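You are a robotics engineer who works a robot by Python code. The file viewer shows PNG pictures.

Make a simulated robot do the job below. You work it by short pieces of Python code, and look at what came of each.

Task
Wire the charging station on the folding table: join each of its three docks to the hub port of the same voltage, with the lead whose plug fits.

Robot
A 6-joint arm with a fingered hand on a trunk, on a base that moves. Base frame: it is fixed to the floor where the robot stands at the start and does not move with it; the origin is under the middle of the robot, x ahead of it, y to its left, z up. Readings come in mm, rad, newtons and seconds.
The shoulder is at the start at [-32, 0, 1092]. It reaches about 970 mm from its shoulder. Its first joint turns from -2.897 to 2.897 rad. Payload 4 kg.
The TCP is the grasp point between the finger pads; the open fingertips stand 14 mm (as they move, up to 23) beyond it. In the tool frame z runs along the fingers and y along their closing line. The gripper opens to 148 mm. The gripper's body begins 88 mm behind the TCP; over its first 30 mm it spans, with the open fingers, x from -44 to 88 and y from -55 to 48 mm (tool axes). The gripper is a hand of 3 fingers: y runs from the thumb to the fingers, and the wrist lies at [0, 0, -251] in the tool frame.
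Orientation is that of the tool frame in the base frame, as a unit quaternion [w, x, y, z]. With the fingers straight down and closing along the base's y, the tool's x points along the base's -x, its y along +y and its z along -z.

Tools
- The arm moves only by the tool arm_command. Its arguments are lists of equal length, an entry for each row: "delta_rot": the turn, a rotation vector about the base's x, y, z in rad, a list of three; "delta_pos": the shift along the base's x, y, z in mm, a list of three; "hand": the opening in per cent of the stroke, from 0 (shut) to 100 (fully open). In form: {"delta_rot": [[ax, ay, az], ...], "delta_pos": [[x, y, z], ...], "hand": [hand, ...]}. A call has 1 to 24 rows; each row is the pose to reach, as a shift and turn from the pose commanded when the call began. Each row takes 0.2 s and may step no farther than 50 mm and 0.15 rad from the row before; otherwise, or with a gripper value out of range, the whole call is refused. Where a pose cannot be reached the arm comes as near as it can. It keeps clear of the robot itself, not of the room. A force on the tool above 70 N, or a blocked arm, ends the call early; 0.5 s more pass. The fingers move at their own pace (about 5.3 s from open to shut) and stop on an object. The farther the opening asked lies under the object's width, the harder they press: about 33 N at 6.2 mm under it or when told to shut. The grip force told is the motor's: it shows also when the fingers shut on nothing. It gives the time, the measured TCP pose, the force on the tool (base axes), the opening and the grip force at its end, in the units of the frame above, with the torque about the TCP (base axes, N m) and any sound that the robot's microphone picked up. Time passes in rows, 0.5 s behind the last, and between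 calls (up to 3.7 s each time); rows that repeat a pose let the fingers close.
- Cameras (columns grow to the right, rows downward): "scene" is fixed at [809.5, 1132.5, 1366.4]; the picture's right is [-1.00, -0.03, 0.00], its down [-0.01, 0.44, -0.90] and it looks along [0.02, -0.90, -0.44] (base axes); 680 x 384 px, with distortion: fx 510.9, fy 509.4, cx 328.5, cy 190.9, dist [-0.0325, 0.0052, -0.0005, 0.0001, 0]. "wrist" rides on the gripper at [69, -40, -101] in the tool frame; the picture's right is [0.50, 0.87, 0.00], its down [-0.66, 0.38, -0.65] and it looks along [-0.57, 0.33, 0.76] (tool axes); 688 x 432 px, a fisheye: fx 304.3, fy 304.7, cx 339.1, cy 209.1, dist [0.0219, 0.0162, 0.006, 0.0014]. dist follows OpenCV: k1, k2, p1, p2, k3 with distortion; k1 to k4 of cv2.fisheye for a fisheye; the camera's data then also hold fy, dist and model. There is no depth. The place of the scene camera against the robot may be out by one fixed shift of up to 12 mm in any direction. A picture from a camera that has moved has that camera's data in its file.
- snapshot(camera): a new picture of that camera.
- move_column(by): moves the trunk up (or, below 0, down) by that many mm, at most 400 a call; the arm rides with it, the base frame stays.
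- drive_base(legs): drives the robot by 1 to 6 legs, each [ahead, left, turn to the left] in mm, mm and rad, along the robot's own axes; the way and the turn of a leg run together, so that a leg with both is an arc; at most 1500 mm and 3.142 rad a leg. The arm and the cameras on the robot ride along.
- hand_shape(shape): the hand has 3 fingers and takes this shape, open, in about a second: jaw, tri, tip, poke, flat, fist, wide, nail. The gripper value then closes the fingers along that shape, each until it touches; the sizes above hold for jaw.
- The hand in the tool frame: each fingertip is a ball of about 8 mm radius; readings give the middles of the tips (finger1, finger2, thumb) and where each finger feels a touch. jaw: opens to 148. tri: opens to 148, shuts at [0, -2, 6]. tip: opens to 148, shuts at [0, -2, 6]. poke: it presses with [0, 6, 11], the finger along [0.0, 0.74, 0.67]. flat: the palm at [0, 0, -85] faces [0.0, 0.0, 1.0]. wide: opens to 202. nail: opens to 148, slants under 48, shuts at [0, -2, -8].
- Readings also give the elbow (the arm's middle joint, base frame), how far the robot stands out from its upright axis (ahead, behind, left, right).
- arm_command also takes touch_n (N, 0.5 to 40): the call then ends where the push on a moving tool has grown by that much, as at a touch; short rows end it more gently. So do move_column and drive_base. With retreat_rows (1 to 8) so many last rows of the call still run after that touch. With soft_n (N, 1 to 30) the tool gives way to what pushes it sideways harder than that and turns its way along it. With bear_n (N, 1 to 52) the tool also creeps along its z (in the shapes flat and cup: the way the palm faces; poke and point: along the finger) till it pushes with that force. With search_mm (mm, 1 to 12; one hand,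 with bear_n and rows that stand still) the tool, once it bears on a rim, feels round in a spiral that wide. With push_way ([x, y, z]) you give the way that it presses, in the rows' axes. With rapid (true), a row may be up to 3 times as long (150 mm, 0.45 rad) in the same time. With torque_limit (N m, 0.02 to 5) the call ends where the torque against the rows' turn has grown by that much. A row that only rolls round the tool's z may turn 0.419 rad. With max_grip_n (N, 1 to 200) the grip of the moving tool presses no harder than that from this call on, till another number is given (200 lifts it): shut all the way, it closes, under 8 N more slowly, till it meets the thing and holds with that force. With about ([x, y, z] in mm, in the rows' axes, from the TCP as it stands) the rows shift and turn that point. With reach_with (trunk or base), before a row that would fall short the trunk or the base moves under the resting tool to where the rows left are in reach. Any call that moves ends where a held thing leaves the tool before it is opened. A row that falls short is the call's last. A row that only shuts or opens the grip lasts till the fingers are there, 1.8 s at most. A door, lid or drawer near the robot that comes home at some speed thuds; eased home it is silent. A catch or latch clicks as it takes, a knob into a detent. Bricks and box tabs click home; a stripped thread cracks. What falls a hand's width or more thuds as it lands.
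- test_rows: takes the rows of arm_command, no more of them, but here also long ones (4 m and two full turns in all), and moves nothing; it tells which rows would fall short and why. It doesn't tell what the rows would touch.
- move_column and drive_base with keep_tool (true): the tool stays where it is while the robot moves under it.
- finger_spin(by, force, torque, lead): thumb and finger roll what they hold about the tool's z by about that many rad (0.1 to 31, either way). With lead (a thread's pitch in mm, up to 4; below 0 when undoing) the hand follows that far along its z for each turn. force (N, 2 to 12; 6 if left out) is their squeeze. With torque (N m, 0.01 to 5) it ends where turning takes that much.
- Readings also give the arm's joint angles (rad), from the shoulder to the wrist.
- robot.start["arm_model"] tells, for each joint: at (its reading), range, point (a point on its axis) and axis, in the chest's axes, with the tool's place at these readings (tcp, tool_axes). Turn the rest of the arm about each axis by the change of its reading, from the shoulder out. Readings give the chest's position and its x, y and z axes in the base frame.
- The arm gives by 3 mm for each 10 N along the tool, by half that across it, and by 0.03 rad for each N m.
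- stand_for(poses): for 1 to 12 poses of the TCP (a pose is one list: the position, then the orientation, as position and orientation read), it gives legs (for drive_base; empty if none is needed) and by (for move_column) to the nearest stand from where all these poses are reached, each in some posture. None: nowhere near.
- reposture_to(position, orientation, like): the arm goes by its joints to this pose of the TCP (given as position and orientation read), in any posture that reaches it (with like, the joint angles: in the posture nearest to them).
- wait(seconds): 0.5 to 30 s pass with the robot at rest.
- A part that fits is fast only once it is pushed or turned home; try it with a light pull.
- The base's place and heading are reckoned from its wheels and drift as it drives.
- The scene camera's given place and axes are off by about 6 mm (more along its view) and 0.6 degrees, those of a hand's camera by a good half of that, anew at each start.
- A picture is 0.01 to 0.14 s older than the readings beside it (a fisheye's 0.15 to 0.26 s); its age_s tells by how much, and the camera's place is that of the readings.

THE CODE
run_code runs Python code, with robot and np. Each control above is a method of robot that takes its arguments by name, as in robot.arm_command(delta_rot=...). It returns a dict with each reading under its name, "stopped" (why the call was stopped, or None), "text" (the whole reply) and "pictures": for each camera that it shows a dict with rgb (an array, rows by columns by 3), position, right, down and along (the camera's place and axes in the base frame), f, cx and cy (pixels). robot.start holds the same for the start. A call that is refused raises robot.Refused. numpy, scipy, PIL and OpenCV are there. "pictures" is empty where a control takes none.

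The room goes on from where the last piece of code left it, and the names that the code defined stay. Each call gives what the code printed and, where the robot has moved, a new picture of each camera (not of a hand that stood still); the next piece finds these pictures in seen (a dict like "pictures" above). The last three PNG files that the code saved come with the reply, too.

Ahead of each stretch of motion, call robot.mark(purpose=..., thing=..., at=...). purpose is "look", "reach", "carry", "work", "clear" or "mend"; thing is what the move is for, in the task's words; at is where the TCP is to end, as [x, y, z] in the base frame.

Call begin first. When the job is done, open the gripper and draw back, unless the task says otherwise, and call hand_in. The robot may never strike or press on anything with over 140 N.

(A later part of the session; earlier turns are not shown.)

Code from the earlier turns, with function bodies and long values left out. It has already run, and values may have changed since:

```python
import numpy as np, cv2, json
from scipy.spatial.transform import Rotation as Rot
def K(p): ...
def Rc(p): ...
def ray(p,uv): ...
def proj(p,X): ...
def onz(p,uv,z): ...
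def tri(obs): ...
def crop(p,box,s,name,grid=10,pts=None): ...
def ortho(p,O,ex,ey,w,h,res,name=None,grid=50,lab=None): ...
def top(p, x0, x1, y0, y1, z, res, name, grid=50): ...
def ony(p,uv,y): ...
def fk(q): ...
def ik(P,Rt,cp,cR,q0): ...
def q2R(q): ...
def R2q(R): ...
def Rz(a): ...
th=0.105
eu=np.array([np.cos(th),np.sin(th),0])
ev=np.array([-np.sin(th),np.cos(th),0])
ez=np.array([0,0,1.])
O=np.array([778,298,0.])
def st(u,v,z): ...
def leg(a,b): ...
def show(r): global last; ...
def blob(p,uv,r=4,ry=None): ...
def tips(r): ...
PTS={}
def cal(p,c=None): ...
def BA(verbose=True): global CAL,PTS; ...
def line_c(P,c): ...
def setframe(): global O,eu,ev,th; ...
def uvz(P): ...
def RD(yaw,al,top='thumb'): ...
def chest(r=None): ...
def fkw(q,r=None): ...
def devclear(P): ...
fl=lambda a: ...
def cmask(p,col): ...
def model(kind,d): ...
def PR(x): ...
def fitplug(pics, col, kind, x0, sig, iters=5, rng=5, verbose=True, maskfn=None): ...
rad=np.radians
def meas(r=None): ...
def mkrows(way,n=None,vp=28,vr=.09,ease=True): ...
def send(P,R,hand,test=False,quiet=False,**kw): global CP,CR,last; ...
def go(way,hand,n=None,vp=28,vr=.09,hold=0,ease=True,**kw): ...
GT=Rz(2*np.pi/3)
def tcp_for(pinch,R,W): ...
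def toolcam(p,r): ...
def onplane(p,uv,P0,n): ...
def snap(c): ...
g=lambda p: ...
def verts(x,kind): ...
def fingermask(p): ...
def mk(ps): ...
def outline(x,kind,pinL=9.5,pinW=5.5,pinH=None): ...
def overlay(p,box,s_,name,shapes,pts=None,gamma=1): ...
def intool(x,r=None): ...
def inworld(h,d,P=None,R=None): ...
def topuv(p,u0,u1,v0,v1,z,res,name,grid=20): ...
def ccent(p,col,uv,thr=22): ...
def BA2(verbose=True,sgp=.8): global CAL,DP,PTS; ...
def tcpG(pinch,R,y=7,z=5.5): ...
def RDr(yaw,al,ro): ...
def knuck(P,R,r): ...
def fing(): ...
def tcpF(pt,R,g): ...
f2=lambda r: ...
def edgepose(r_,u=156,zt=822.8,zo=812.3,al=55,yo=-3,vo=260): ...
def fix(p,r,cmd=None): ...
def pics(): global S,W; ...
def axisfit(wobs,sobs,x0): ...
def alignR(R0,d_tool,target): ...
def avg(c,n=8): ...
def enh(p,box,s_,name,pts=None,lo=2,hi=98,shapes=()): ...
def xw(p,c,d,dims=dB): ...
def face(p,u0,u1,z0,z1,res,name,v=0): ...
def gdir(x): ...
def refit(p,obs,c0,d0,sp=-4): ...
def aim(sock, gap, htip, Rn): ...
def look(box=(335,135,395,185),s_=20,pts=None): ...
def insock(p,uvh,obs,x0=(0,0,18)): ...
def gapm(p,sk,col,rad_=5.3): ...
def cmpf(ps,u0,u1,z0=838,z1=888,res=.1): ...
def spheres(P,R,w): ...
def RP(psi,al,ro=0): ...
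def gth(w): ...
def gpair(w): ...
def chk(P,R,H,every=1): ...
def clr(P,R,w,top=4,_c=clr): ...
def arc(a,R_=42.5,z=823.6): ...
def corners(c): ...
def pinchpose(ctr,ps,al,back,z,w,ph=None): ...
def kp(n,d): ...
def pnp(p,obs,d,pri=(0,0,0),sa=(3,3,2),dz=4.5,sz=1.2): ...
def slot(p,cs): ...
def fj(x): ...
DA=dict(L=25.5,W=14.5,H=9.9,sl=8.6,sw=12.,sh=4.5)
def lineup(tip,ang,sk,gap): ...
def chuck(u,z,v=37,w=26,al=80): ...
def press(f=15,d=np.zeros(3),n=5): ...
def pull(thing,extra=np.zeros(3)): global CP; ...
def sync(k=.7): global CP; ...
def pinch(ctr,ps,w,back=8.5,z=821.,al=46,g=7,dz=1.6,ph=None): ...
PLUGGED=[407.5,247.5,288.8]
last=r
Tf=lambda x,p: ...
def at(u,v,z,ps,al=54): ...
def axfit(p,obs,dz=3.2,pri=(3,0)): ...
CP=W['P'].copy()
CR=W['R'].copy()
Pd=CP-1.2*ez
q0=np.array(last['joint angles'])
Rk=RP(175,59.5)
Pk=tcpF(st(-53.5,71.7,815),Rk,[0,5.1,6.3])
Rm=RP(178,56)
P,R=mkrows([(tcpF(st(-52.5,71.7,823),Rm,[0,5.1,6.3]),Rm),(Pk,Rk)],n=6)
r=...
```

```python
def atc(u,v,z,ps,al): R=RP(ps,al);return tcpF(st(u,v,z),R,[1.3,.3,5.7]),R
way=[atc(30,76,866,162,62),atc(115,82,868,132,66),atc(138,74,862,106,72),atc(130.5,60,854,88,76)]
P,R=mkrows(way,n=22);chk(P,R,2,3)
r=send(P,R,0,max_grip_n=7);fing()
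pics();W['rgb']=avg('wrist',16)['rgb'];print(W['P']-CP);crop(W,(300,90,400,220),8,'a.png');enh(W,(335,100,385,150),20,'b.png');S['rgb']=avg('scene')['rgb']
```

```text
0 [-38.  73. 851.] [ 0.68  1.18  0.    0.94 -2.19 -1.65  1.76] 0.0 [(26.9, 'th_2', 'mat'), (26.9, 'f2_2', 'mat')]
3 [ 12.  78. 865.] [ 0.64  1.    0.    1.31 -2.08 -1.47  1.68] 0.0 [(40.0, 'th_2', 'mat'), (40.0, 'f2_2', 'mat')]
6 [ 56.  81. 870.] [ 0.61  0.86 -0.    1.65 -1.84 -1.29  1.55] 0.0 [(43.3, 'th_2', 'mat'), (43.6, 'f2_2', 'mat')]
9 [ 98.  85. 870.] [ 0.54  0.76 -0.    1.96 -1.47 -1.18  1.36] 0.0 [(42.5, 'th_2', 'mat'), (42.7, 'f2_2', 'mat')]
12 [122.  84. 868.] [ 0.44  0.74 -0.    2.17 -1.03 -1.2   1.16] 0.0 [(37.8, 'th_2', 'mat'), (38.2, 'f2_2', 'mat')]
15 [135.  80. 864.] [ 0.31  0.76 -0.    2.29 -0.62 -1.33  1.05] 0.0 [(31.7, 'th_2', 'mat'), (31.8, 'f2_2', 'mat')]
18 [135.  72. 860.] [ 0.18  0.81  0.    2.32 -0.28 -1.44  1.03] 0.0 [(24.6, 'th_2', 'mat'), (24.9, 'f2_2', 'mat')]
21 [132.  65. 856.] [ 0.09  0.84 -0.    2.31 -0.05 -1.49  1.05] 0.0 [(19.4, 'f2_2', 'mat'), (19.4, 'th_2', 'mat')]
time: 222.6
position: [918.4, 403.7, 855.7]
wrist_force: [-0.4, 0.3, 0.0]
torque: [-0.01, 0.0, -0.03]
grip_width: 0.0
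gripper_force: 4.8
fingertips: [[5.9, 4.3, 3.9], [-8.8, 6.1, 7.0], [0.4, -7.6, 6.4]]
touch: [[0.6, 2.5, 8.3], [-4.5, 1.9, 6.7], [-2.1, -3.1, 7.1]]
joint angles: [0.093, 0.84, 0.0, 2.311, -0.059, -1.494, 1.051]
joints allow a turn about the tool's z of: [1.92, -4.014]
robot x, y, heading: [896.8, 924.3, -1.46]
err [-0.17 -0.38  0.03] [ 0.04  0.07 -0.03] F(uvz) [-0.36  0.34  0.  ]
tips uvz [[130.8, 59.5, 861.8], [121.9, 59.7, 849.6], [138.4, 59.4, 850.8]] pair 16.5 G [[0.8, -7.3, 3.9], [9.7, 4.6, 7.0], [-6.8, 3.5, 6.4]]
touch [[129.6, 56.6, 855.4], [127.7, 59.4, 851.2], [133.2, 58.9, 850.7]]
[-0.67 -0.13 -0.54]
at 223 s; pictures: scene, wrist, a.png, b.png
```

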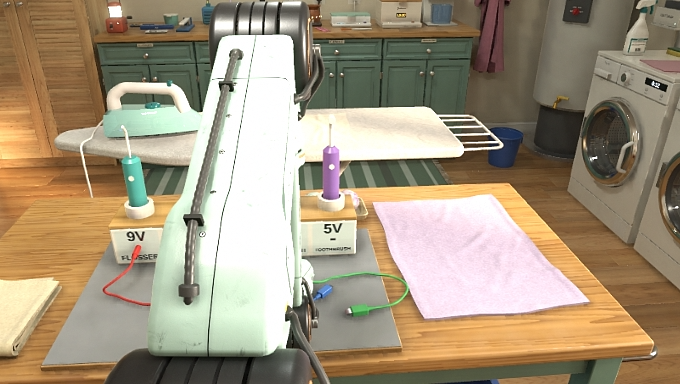

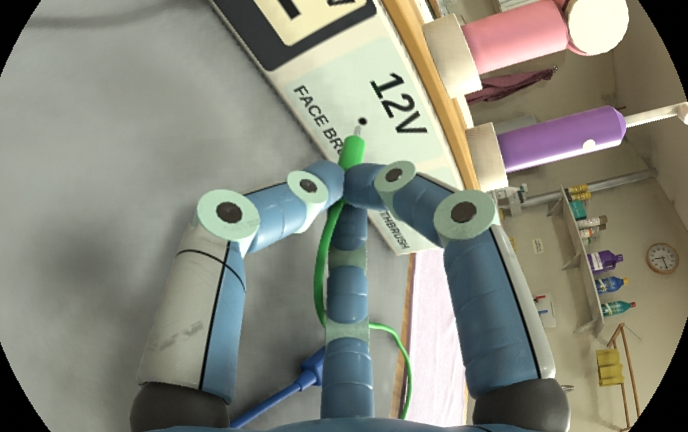

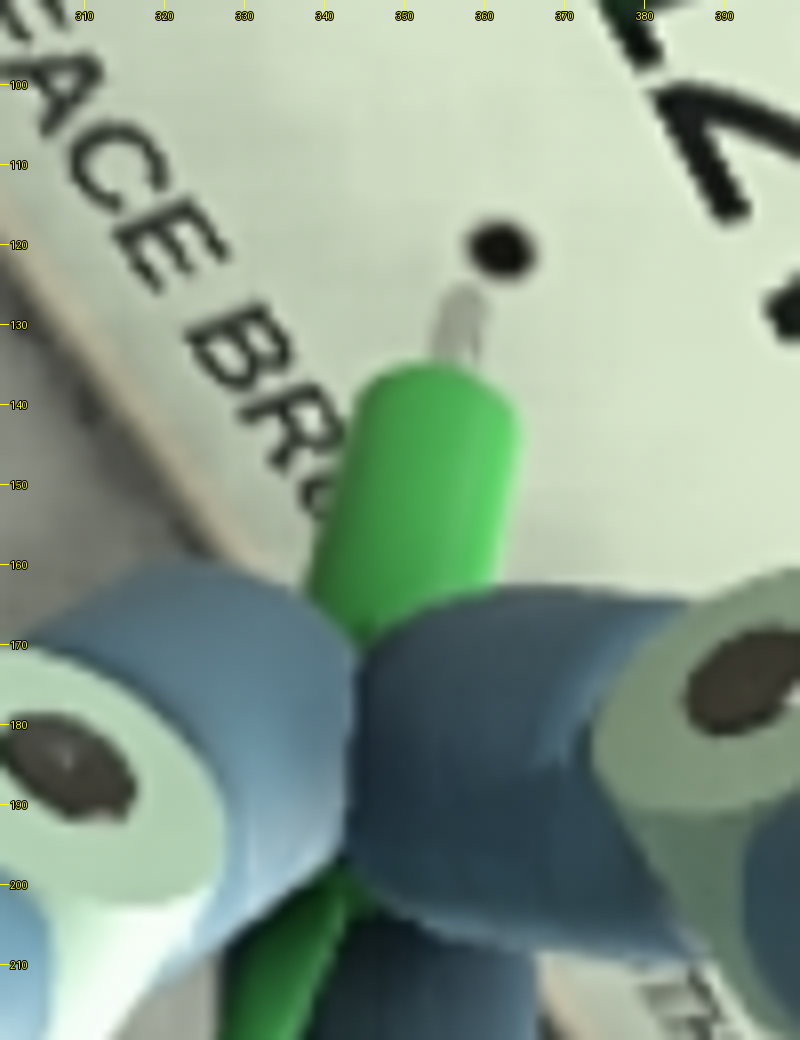

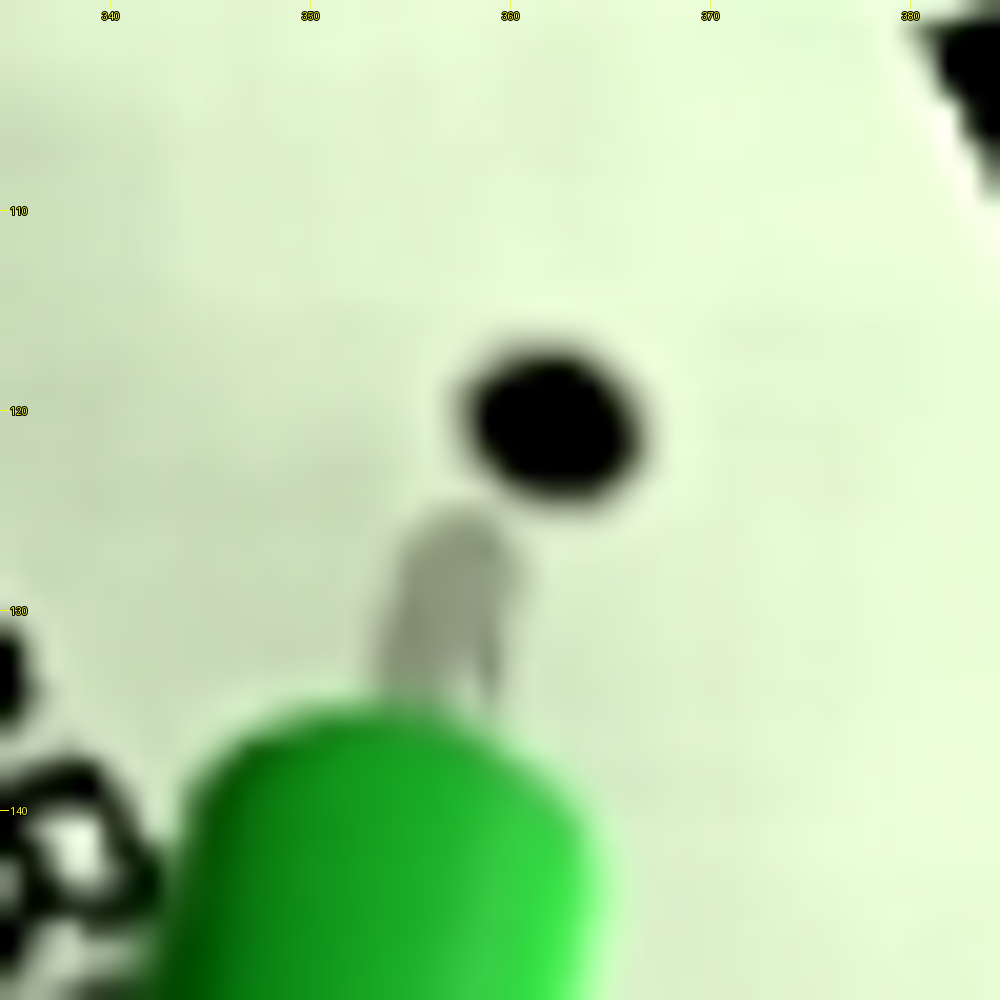

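```python
def tipchuck(p,uv,L,piv=(-2.0,.3,6.9)):
    c=cal(p);A=p['P']+p['R']@np.array(piv);o=c['position'];d=onplane(c,uv,O,ev)-o;d/=np.linalg.norm(d)
    b=(A-o)@d;t=b+np.sqrt(L*L-(np.linalg.norm(A-o)**2-b*b));tp=o+t*d;a=(tp-A)/L
    ang=np.degrees([np.arctan2(a@eu,-a@ev),-np.arcsin(a[2])]);print('pivot',uvz(A),proj(c,A)[0],'tip',uvz(tp),'yaw,pitch(down)',ang);return tp,ang,p['R'].T@a
for L in (44,45,46):
    _,_,a=tipchuck(W,(374.7,119.3),L);print('  flat check: elevation',np.degrees(np.arcsin((RP(175,59.5)@a)[2])),np.degrees(np.arctan2((RP(175,59.5)@a)@ev,(RP(175,59.5)@a)@eu)))
    tipchuck(W,(357.7,126.2),L)
sk=onplane(cal(W),(362,120.7),O,ev);print(uvz(sk))
xg=fitplug([W],'g','cyl',[*st(131,41,851),th+1.5*np.pi,0,0,26,10.7,10.7],[3,3,3,.2,.2,.01,.2,.15,.1],rng=4,maskfn=lambda i,c:c[1]>160)
```

```text
pivot [129.83  59.08 851.93] [342.26 192.78] tip [135.33  17.54 865.34] yaw,pitch(down) [  7.54 -17.74]
  flat check: elevation 1.4535326810579 3.979778575648538
pivot [129.83  59.08 851.93] [342.26 192.78] tip [133.9   15.35 854.46] yaw,pitch(down) [ 5.32 -3.29]
pivot [129.83  59.08 851.93] [342.26 192.78] tip [134.66  16.25 864.86] yaw,pitch(down) [  6.43 -16.69]
  flat check: elevation 0.3535509707375722 2.9725350465302616
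pivot [129.83  59.08 851.93] [342.26 192.78] tip [133.34  14.27 853.97] yaw,pitch(down) [ 4.48 -2.6 ]
pivot [129.83  59.08 851.93] [342.26 192.78] tip [134.01  15.   864.38] yaw,pitch(down) [  5.42 -15.71]
  flat check: elevation -0.6692779834308846 2.036265575135813
pivot [129.83  59.08 851.93] [342.26 192.78] tip [132.79  13.21 853.49] yaw,pitch(down) [ 3.69 -1.94]
[128.24   0.   851.62]
g cyl [920.77 378.26 853.02] ypr [276.47   1.12  -0.01] dims [26.   10.69 10.7 ] n [32] rms 0.38 sd [1.02 1.85 0.99] [4.91 4.07 0.57]
at 223 s; pictures: none, as the robot has not moved
```

```python
tip,ang,_=tipchuck(W,(357.7,126.2),45.3)
Pn,Rn=lineup(tip,[ang[0],ang[1],0],st(129.5,.5,852.6),3.5)
P,R=mkrows([(Pn,Rn)],n=4);r=send(np.vstack([P,P[-1:]]),np.concatenate([R,R[-1:]]),0);fing()
pics();W['rgb']=avg('wrist',16)['rgb'];print(W['P']-CP,uvz(cal(W)['position']));enh(W,(335,100,385,150),20,'b.png');face(W,112,142,834,862,.035,'c.png')
```

```text
pivot [129.83  59.08 851.93] [342.26 192.78] tip [133.18  13.95 853.83] yaw,pitch(down) [ 4.24 -2.4 ]
time: 223.7
position: [920.4, 394.4, 856.5]
wrist_force: [1.1, 0.3, -0.8]
torque: [0.01, -0.03, 0.05]
grip_width: 0.0
gripper_force: 5.0
fingertips: [[5.9, 4.3, 3.9], [-8.8, 6.1, 7.0], [0.4, -7.6, 6.4]]
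touch: [[0.7, 2.5, 8.1], [-5.6, 1.6, 7.2], [-1.7, -2.3, 7.2]]
joint angles: [0.035, 0.803, 0.0, 2.293, 0.072, -1.395, 1.061]
joints allow a turn about the tool's z of: [1.92, -4.014]
robot x, y, heading: [896.8, 924.3, -1.46]
err [ 0.56  0.29 -0.09] [-0.   -0.31 -0.03] F(uvz) [ 1.13  0.17 -0.8 ]
tips uvz [[131.3, 49.9, 862.4], [122.5, 51.2, 850.1], [138.9, 49.7, 851.4]] pair 16.5 G [[0.8, -7.3, 3.9], [9.7, 4.6, 7.0], [-6.8, 3.5, 6.4]]
touch [[130.0, 47.5, 856.0], [127.9, 50.3, 850.6], [133.2, 49.3, 852.0]]
[0.1  0.28 0.43] [208.81 128.87 919.52]
at 224 s; pictures: scene, wrist, b.png, c.png
```

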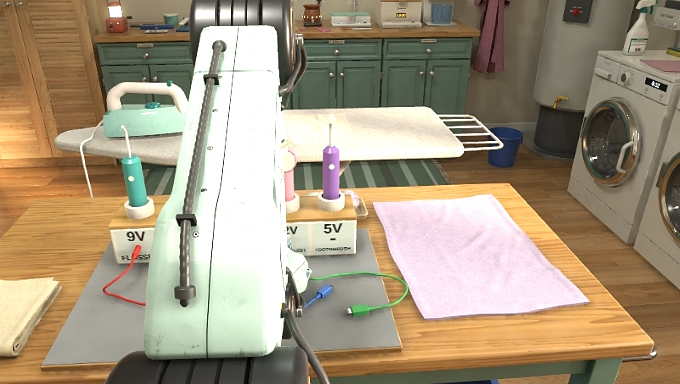

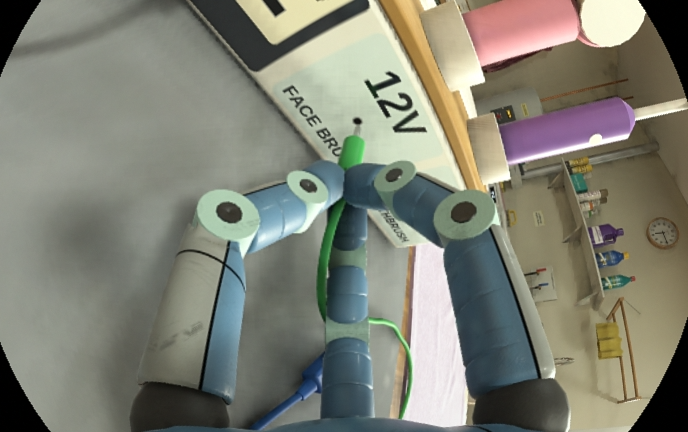

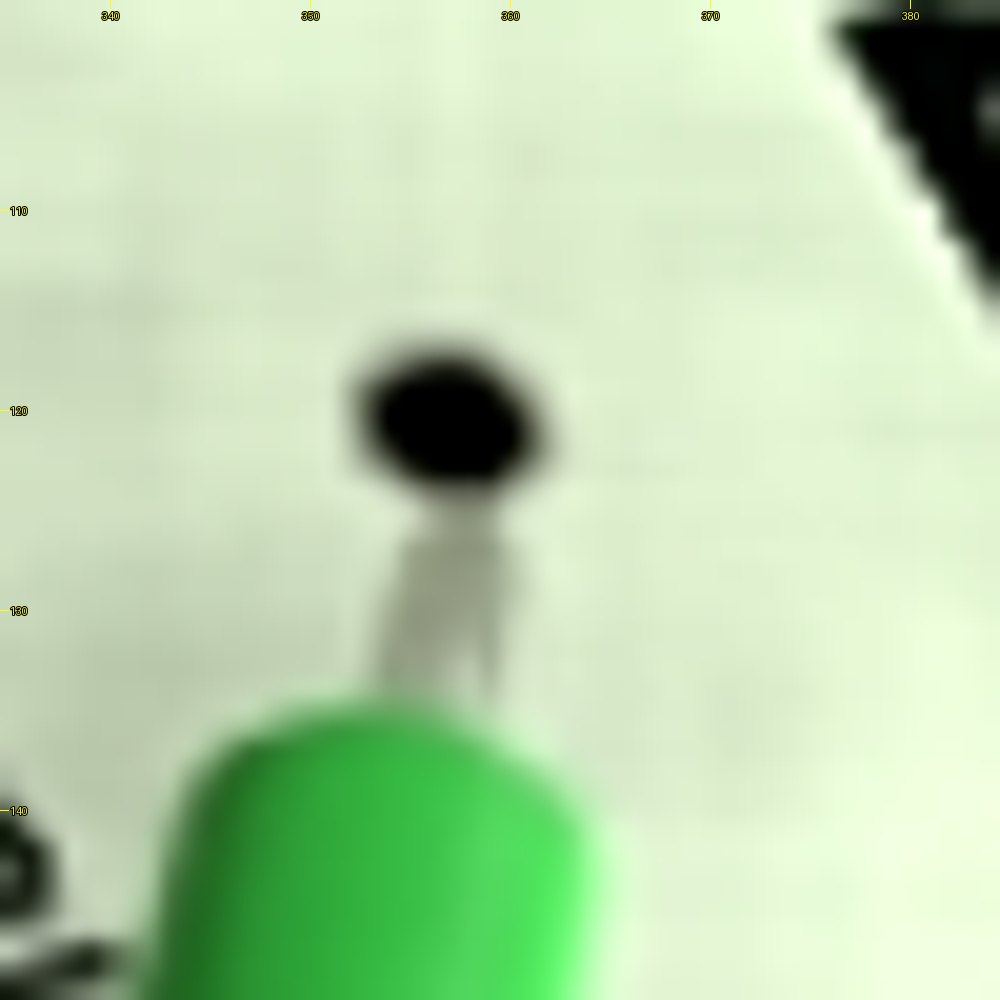

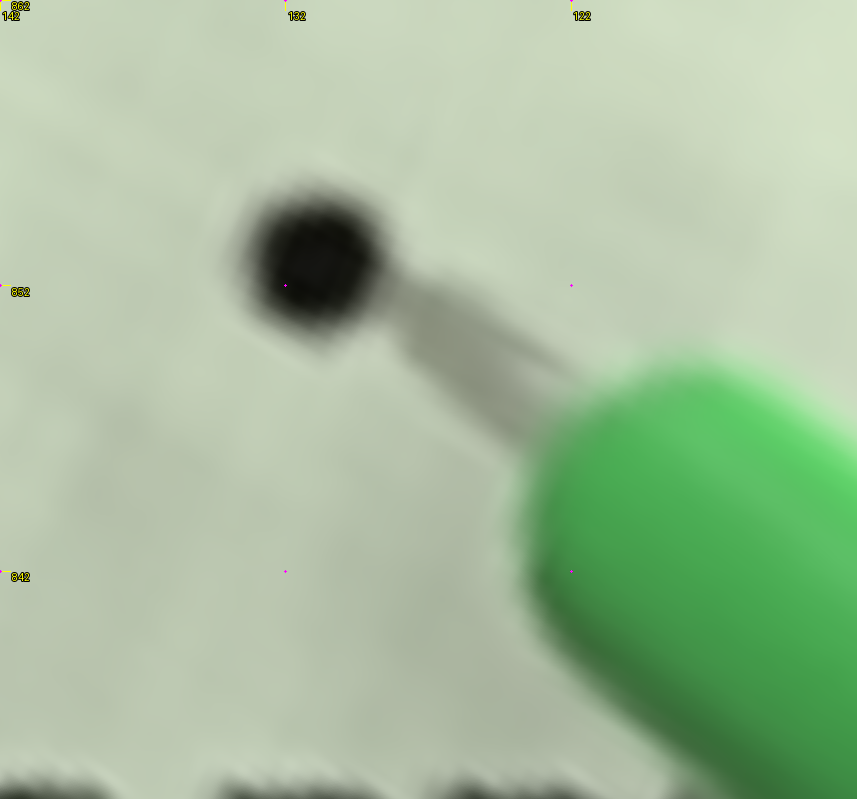

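```python
robot.mark(purpose='work',thing='green lead round plug into the 12V face brush dock',at=fl(CP-18*ev))
W22=W;Pst=CP.copy();d=.7*eu-.6*ez
r=send(np.array([CP+d-k*ev for k in (1.6,3.2,4.6,6,7.4,8.8,10.2,11.6)]),np.array([CR]*8),0,touch_n=5);fing();print(uvz(meas()[0])-uvz(Pst))
pics();W['rgb']=avg('wrist',16)['rgb'];print(W['P']-CP);crop(W,(300,90,400,220),8,'a.png');face(W,112,142,834,862,.035,'c.png')
```

```text
time: 225.7
position: [921.3, 384.2, 855.9]
wrist_force: [0.0, 3.4, 1.3]
torque: [-0.05, -0.02, -0.01]
grip_width: 0.5
gripper_force: 6.9
fingertips: [[6.2, 3.0, 5.1], [-8.8, 6.1, 7.0], [0.4, -7.6, 6.4]]
touch: [[3.3, 2.1, 10.8], [-5.0, 2.3, 6.9], [-1.5, -2.9, 7.1]]
joint angles: [0.031, 0.806, 0.0, 2.258, 0.077, -1.365, 1.059]
joints allow a turn about the tool's z of: [1.92, -4.014]
robot x, y, heading: [896.8, 924.3, -1.46]
err [-0.55  1.53 -0.09] [ 0.04 -0.23 -0.09] F(uvz) [0.39 3.38 1.3 ]
tips uvz [[132.2, 38.5, 861.0], [122.2, 41.0, 849.5], [138.6, 39.5, 850.8]] pair 16.5 G [[-0.5, -6.9, 5.1], [9.7, 4.6, 7.0], [-6.8, 3.5, 6.4]]
touch [[131.0, 34.0, 856.6], [127.3, 40.2, 850.9], [133.5, 39.2, 851.3]]
[  0.33 -10.01  -0.69]
[-0.47  1.76 -0.37]
at 226 s; pictures: scene, wrist, a.png, c.png
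```

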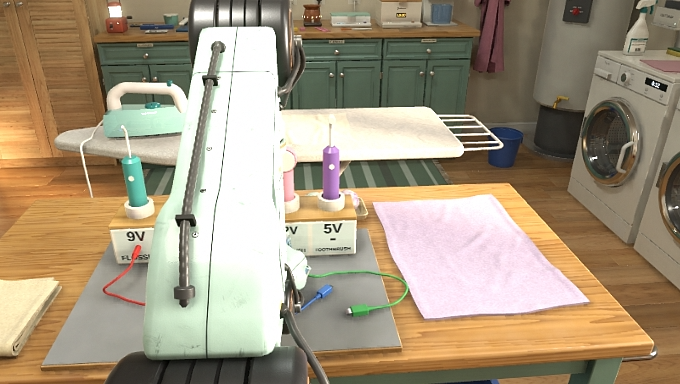

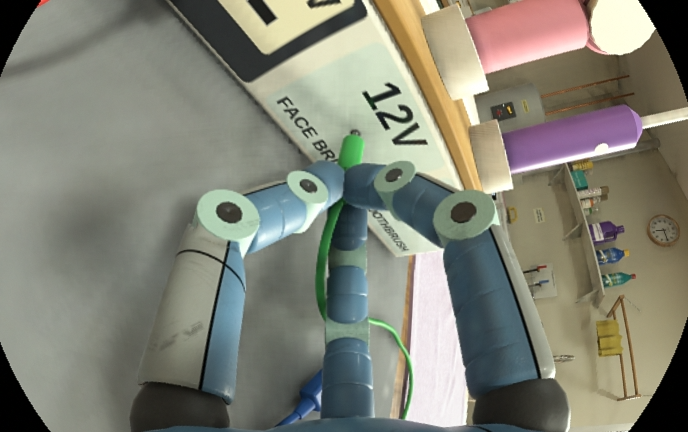

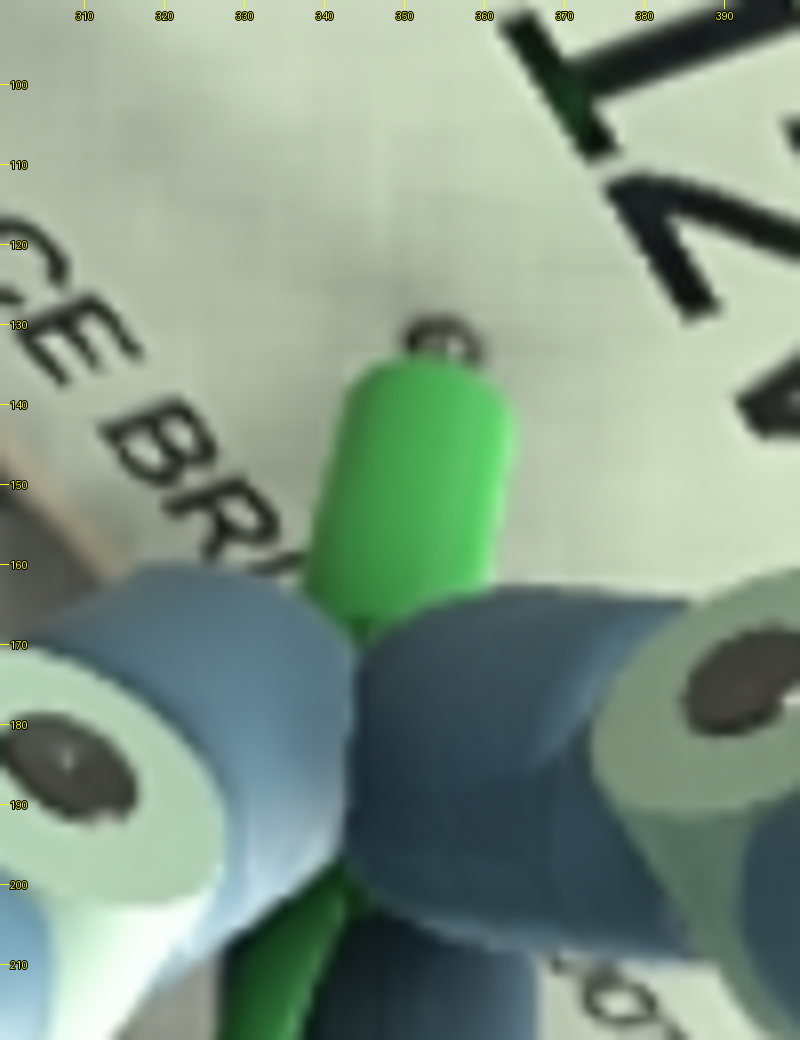

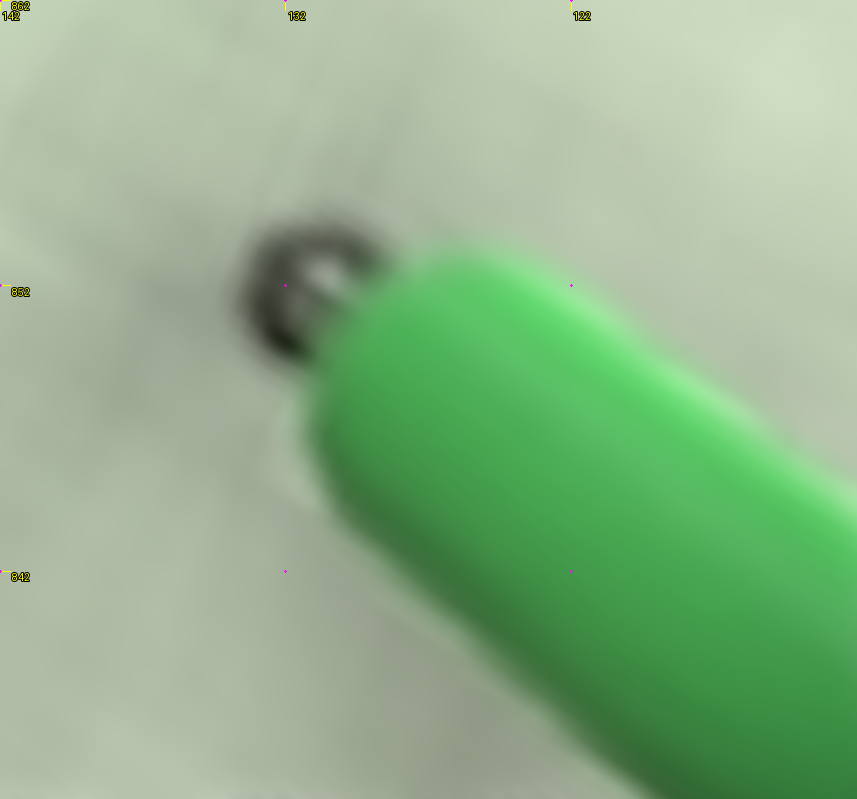

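```python
d=.4*ez
P=np.array([CP+d-k*ev for k in (2,4,6,8,10,10,10,10,10)]);r=send(P,np.array([CR]*9),0,bear_n=15,push_way=fl(-ev));fing();print(uvz(meas()[0])-uvz(Pst))
pics();W['rgb']=avg('wrist')['rgb'];W23=W;crop(W,(300,90,400,220),8,'b.png');cmpf((W22,W),108,152,834,886)
```

```text
time: 227.6
position: [922.9, 376.8, 857.5]
wrist_force: [0.1, 15.7, 3.0]
mean force: [-0.26, 14.43, 1.47]
torque: [0.01, 0.05, -0.02]
grip_width: 1.3
gripper_force: 7.0
fingertips: [[4.6, 3.0, 3.6], [-8.8, 6.1, 7.0], [0.4, -7.6, 6.4]]
touch: [[2.4, 0.0, 11.5], [-6.0, 1.4, 7.0], [-1.7, -4.3, 6.8]]
joint angles: [0.031, 0.803, 0.0, 2.232, 0.079, -1.333, 1.056]
joints allow a turn about the tool's z of: [1.92, -4.014]
robot x, y, heading: [896.8, 924.4, -1.46]
heard: snap
err [-0.08  4.07  1.11] [ 0.18 -0.25 -0.01] F(uvz) [ 1.88 15.59  3.  ]
tips uvz [[132.4, 32.9, 861.7], [123.0, 33.5, 851.1], [139.4, 32.0, 852.4]] pair 16.5 G [[0.3, -5.5, 3.6], [9.7, 4.6, 7.0], [-6.8, 3.5, 6.4]]
touch [[133.1, 26.1, 856.2], [128.4, 32.9, 851.2], [135.5, 32.0, 852.1]]
[  1.08 -17.55   0.91]
at 228 s; pictures: scene, wrist, b.png, a.png
```

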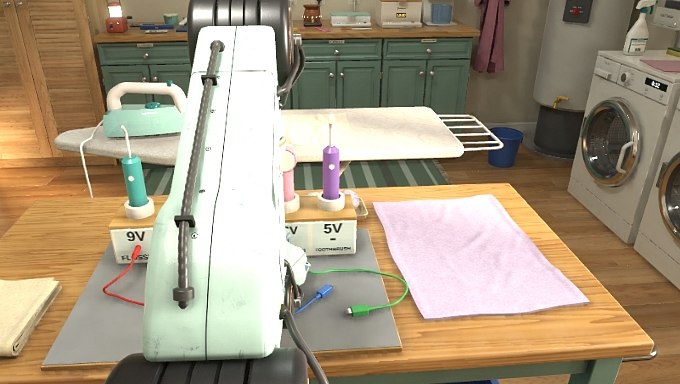

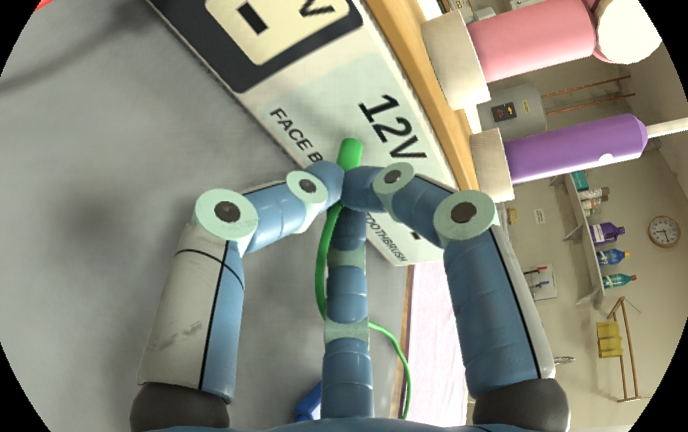

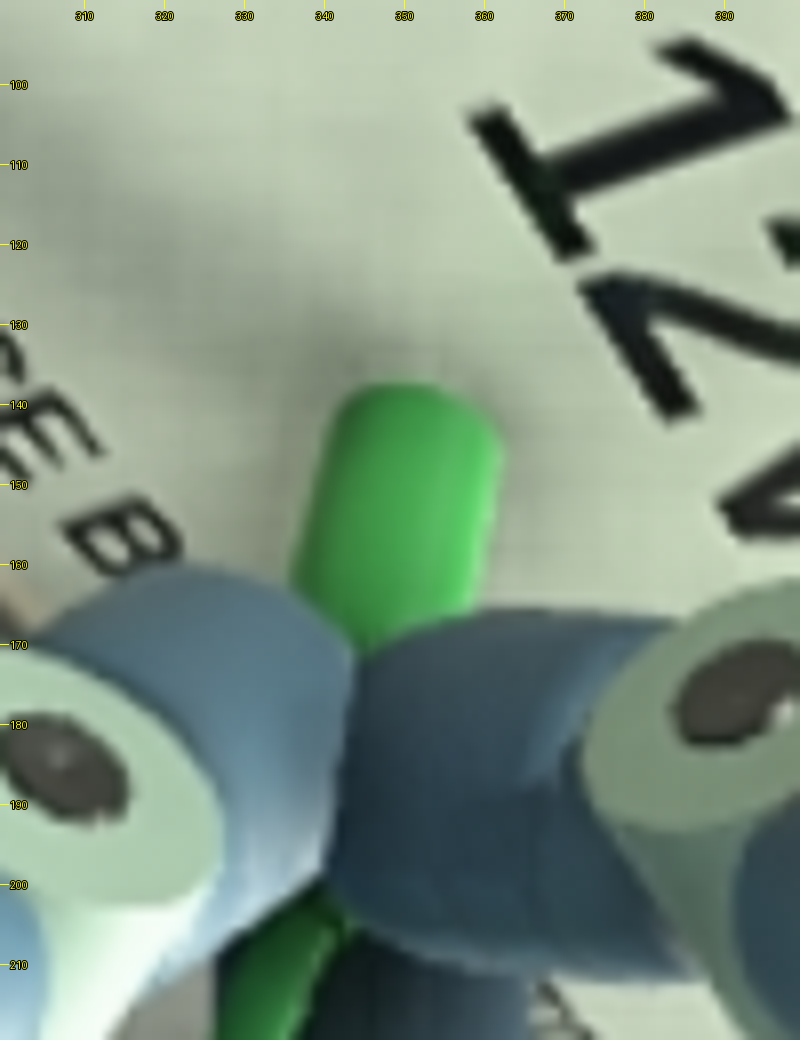

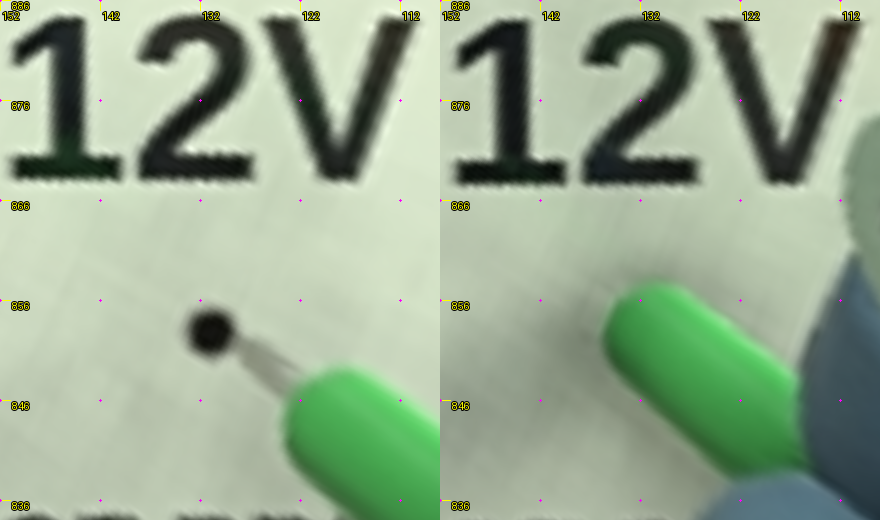

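```python
print(last['text'])
print(uvz(CP), uvz(meas()[0]))
print(DA, GT, PTS, PLUGGED)
```

```text
time: 227.6
position: [922.9, 376.8, 857.5]
orientation: [0.517, 0.695, -0.399, 0.3]
wrist_force: [0.1, 15.7, 3.0]
mean force: [-0.26, 14.43, 1.47]
torque: [0.01, 0.05, -0.02]
grip_width: 1.3
gripper_force: 7.0
shape: jaw
fingertips: [[4.6, 3.0, 3.6], [-8.8, 6.1, 7.0], [0.4, -7.6, 6.4]]
touch: [[2.4, 0.0, 11.5], [-6.0, 1.4, 7.0], [-1.7, -4.3, 6.8]]
joint angles: [0.031, 0.803, 0.0, 2.232, 0.079, -1.333, 1.056]
elbow: [922.0, 630.7, 1276.2]
joints allow a turn about the tool's z of: [1.92, -4.014]
trunk travel left (down, up): [-244.0, 72.0]
robot x, y, heading: [896.8, 924.4, -1.46]
stands out: [572.0, 296.0, 365.0, 260.0]
chest position: [888.0, 993.3, 1096.6]
chest axes: [[0.114, -0.9811, -0.1564], [0.9933, 0.1155, -0.0001], [0.0182, -0.1553, 0.9877]]
heard: snap
[133.2   37.81 857.5 ] [133.2   37.81 857.5 ]
{'L': 25.5, 'W': 14.5, 'H': 9.9, 'sl': 8.6, 'sw': 12.0, 'sh': 4.5} [[-0.5  -0.87  0.  ]
 [ 0.87 -0.5   0.  ]
 [ 0.    0.    1.  ]] {'botL': array([1244.43,  375.2 ,  818.43]), 'botR': array([794.93, 323.03, 818.94]), 'cbA': array([965.88, 453.1 , 818.27]), 'cbC': array([847.01, 444.81, 818.35]), 'cgA': array([790.64, 491.46, 818.11]), 'crA': array([941.24, 374.97, 818.56]), 'crB': array([924.25, 495.54, 818.77]), 'crB9': array([945.31, 517.88, 818.55]), 'd12': array([924.01, 338.92, 853.49]), 'd5': array([837.57, 329.01, 853.47]), 'd9': array([1199.73,  370.33,  853.33]), 'grBtip': array([863.31, 392.62, 817.35]), 'h12': array([1123.43,  361.63,  853.33]), 'h20': array([998.95, 347.37, 853.31]), 'h5': array([1081.8 ,  356.85,  853.43]), 'h9': array([1040.71,  352.23,  853.08]), 'matNR': array([728.2 , 567.05, 812.81]), 'redBtip': array([902.26, 493.7 , 816.6 ]), 'topL':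 array([1244.1 ,  374.56,  894.39]), 'woodTR': array([793.49, 321.43, 898.55])} [407.5, 247.5, 288.8]
at 228 s; pictures: none, as the robot has not moved
```

```python
Wb=pics()[0]
r=pull('green round plug in the 12V face brush dock',extra=-.7*ev)
pics();cmpf((Wb,W),105,155)
```

```text
time: 229.0
position: [922.6, 377.5, 856.7]
wrist_force: [0.4, -3.4, 0.3]
mean force: [0.48, -3.36, -0.52]
torque: [-0.03, -0.01, 0.02]
grip_width: 0.0
gripper_force: 7.5
fingertips: [[5.3, 3.6, 5.3], [-8.5, 6.8, 6.8], [0.4, -7.6, 6.4]]
touch: [[0.5, 2.4, 9.3], [-5.4, 2.6, 7.3], [-2.6, -2.2, 7.1]]
joint angles: [0.03, 0.803, 0.0, 2.244, 0.079, -1.349, 1.058]
joints allow a turn about the tool's z of: [1.92, -4.014]
robot x, y, heading: [896.8, 924.3, -1.46]
err [-0.08 -1.19 -0.8 ] [-0.21 -0.05  0.16] F(uvz) [ 0.01 -3.42  0.3 ]
tips uvz [[131.8, 31.7, 861.3], [122.3, 34.2, 851.0], [139.2, 32.7, 851.6]] pair 16.9 G [[0.5, -6.4, 5.3], [10.1, 4.0, 6.8], [-6.8, 3.5, 6.4]]
touch [[130.2, 29.4, 855.6], [127.4, 33.0, 851.4], [133.0, 32.6, 851.5]]
at 229 s; pictures: scene, wrist, a.png
```

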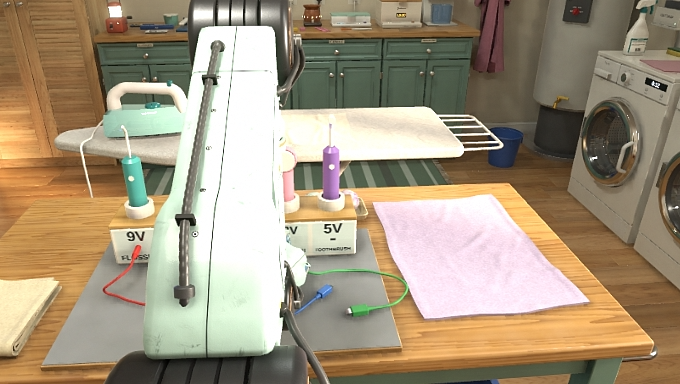

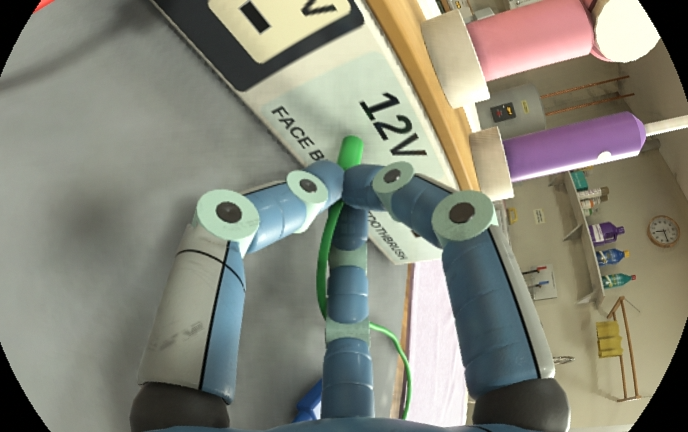

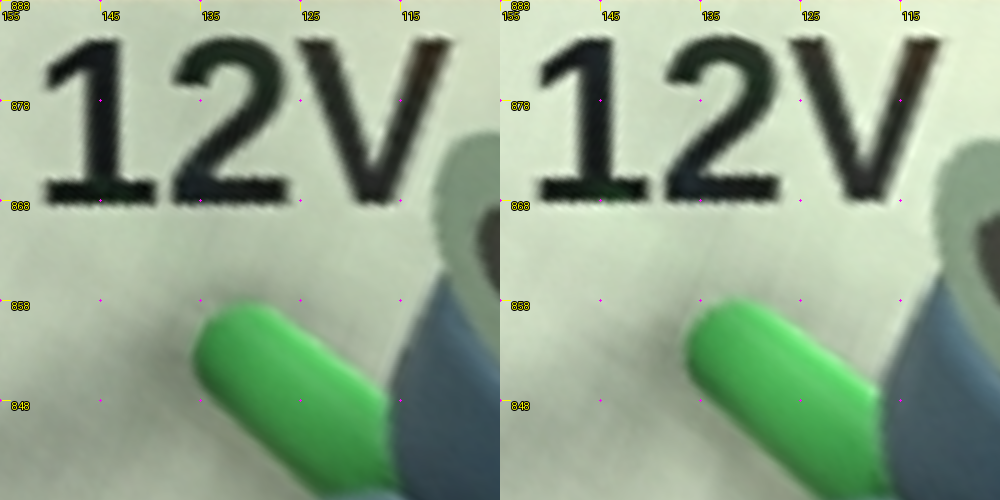

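```python
PLUGGED.append(130)
Sa=avg('scene',8)
topuv(Sa,-90,160,40,230,818,.25,'a.png')
crop(Sa,(280,255,420,330),7,'b.png')
```

```text
at 229 s; pictures: a.png, b.png
```

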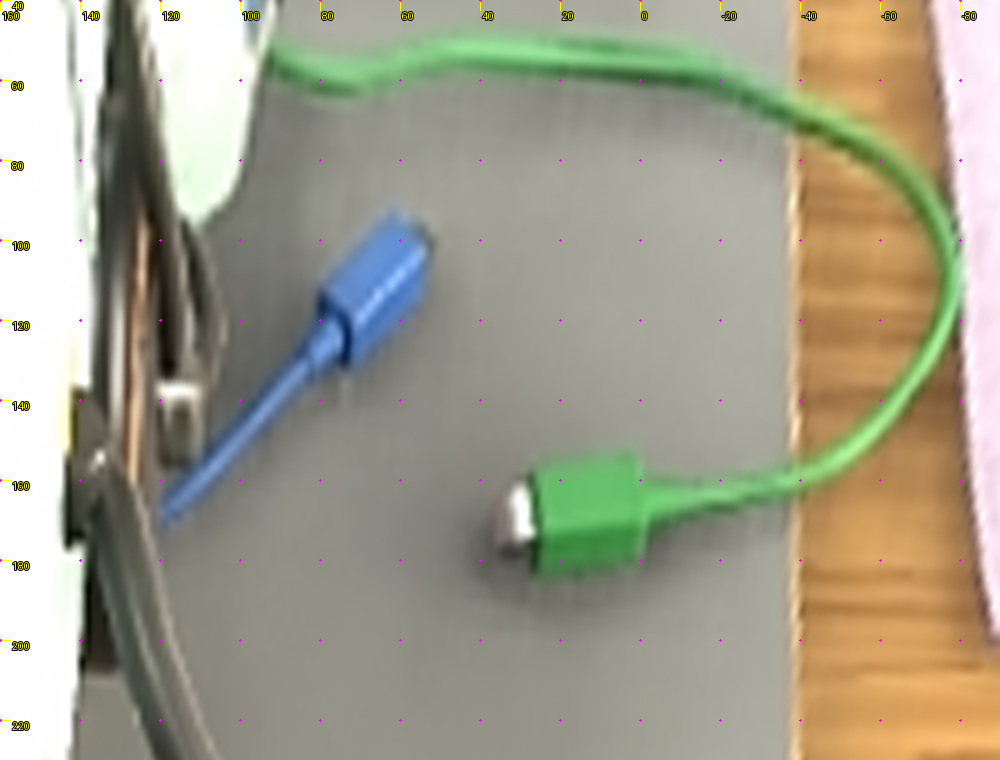

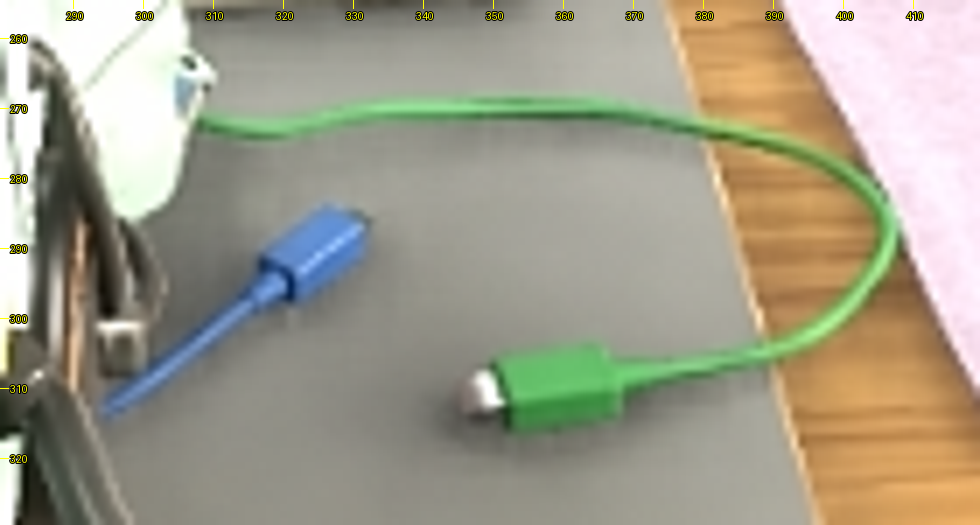

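```python
x0=np.r_[st(13,168,818.2),th+np.pi+rad(187),0,0,25.5,14.5,9.9]
xg=fitplug([Sa],'g','box',x0,[6,6,.5,.3,.02,.02,.5,.5,.4]);print(uvz(xg[:3]),np.degrees(xg[3]-th-np.pi))
x0=np.r_[st(66,112,818),th+np.pi+rad(53),0,0,26,12,9.5]
xb=fitplug([Sa],'b','box',x0,[6,6,.5,.3,.02,.05,2,2,2]);print(uvz(xb[:3]),np.degrees(xb[3]-th-np.pi))
ctr=uvz(xg[:3])[:2];ps=np.degrees(xg[3]-th-np.pi)
CP,CR=W['P'].copy(),W['R'].copy()
Ph,Rh=pinchpose(ctr,ps,46,8.5,834,24)
way=[(CP+4*ev+34*ez,CR),(st(90,95,905),RP(125,60)),(Ph+35*ez+3*eu-8*ev,RP(ps-8,47)),(Ph,Rh)]
P,R=mkrows(way,n=21)
P=np.vstack([[CP+.3*ev,CP+.6*ev,CP+ev+ez],P]);R=np.concatenate([[CR]*3,R]);H=[22]*8+[24]*(len(P)-8)
chk(P,R,H,2);print(max(Rot.from_matrix(R[i+1]@R[i].T).magnitude() for i in range(len(R)-1)));send(P,R,H,test=True)
```

```text
g box [788.52 493.28 818.21] ypr [374.92   0.    -0.2 ] dims [25.5  14.87 10.16] n [16] rms 0.25 sd [5.81 1.68 0.5 ] [3.37 1.14 1.16]
[ 12.89 168.78 818.21] 188.41129914949818
b box [848.62 443.86 817.99] ypr [233.07   0.03   0.  ] dims [25.93 12.34  9.71] n [12] rms 0.07 sd [0.96 1.4  0.5 ] [3.9  1.14 2.85]
[ 67.   112.86 817.99] 46.56011905009673
0 [134.  39. 858.] [ 0.03  0.8   0.    2.25  0.07 -1.36  1.06] 0.0 [(-1.1, 'f2_0', 'plug130'), (4.6, 'th_0', 'plug130')]
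2 [134.  40. 859.] [ 0.03  0.8  -0.    2.25  0.07 -1.36  1.06] 0.0 [(-1.5, 'f2_0', 'plug130'), (4.3, 'th_0', 'plug130')]
4 [132.  44. 888.] [ 0.04  0.71 -0.    2.31  0.05 -1.31  1.06] 0.0 [(13.8, 'f2_0', 'plug130'), (14.9, 'th_0', 'plug130')]
6 [123.  55. 895.] [ 0.17  0.65  0.    2.33 -0.23 -1.24  1.06] 0.0 [(22.3, 'th_0', 'plug130'), (26.5, 'f2_0', 'plug130')]
8 [112.  69. 898.] [ 0.32  0.61  0.    2.32 -0.59 -1.14  1.11] 0.0 [(35.1, 'th_0', 'plug130'), (40.2, 'f2_0', 'plug130')]
10 [ 99.  84. 902.] [ 0.46  0.58 -0.    2.24 -1.   -1.05  1.25] 0.0 [(54.0, 'th_0', 'plug130'), (56.2, 'f2_0', 'plug130')]
12 [ 84. 100. 903.] [ 0.56  0.58  0.    2.11 -1.41 -1.03  1.41] 0.0 [(73.0, 'f2_0', 'plug130'), (74.2, 'th_1', 'mat')]
14 [ 65. 115. 897.] [ 0.62  0.63  0.    1.96 -1.74 -1.09  1.5 ] 0.0 [(69.5, 'th_1', 'mat'), (70.8, 'f2_1', 'mat')]
16 [ 46. 130. 892.] [ 0.64  0.68  0.    1.8  -2.01 -1.18  1.56] 0.0 [(64.9, 'th_1', 'mat'), (66.3, 'f2_1', 'mat')]
18 [ 29. 144. 887.] [ 0.65  0.74  0.    1.66 -2.21 -1.27  1.58] 0.0 [(60.9, 'th_1', 'mat'), (61.9, 'f2_1', 'mat')]
20 [ 15. 156. 881.] [ 0.64  0.78 -0.    1.54 -2.37 -1.36  1.57] 0.0 [(56.5, 'th_1', 'mat'), (56.8, 'f2_1', 'mat')]
22 [  8. 165. 860.] [ 0.63  0.85  0.    1.46 -2.47 -1.39  1.52] 0.0 [(36.0, 'th_1', 'mat'), (36.0, 'f2_1', 'mat')]
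23 [  7. 168. 846.] [ 0.62  0.88  0.    1.43 -2.5  -1.39  1.49] 0.0 [(21.9, 'f2_1', 'mat'), (21.9, 'th_1', 'mat')]
0.11875685575803303
every row is in reach
fingertips at the last pose, as now bent (base frame): [[790.0, 495.0, 846.0], [787.0, 483.0, 838.0], [782.0, 500.0, 838.0]]
at 229 s; pictures: scene, wrist
```

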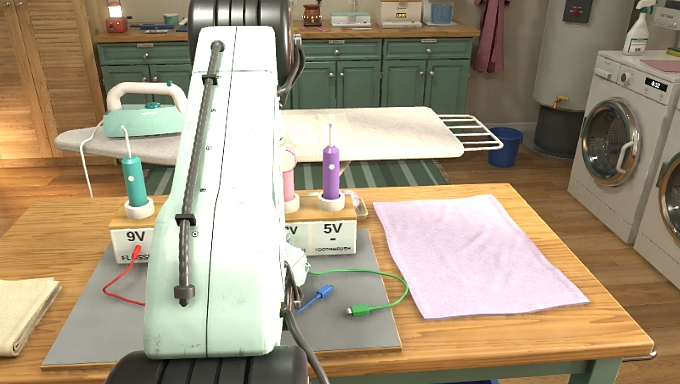

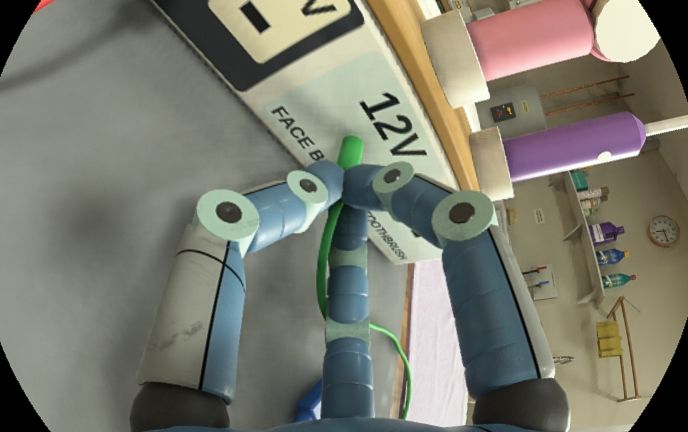

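```python
CP,CR=meas()
Pc=CP+5*ev+36*ez-2*eu
robot.mark(purpose='clear',thing='green round plug in the 12V face brush dock',at=fl(Pc))
P=np.array([CP,CP-1.5*eu+ev+3*ez,CP-2*eu+2*ev+11*ez,CP-2*eu+3*ev+23*ez,Pc]);R=np.array([CR]*5)
r=send(P,R,22);fing()
```

```text
time: 231.0
position: [920.6, 384.5, 892.3]
wrist_force: [0.4, 0.7, 0.1]
torque: [-0.01, -0.01, 0.0]
grip_width: 21.8
gripper_force: 0.0
fingertips: [[17.0, 9.9, 5.6], [-17.3, 10.8, 5.7], [-0.2, -20.0, 6.5]]
joint angles: [0.035, 0.693, 0.0, 2.309, 0.075, -1.3, 1.054]
joints allow a turn about the tool's z of: [1.92, -4.014]
robot x, y, heading: [896.8, 924.4, -1.46]
err [ 0.55  2.26 -0.4 ] [ 0.07  0.07 -0.24] F(uvz) [0.48 0.65 0.1 ]
tips uvz [[130.5, 34.9, 909.6], [113.6, 45.0, 881.5], [148.5, 40.5, 880.7]] pair 35.2 G [[0.1, -19.7, 5.6], [18.0, 9.6, 5.7], [-17.2, 10.2, 6.5]]
at 231 s; pictures: scene, wrist
```

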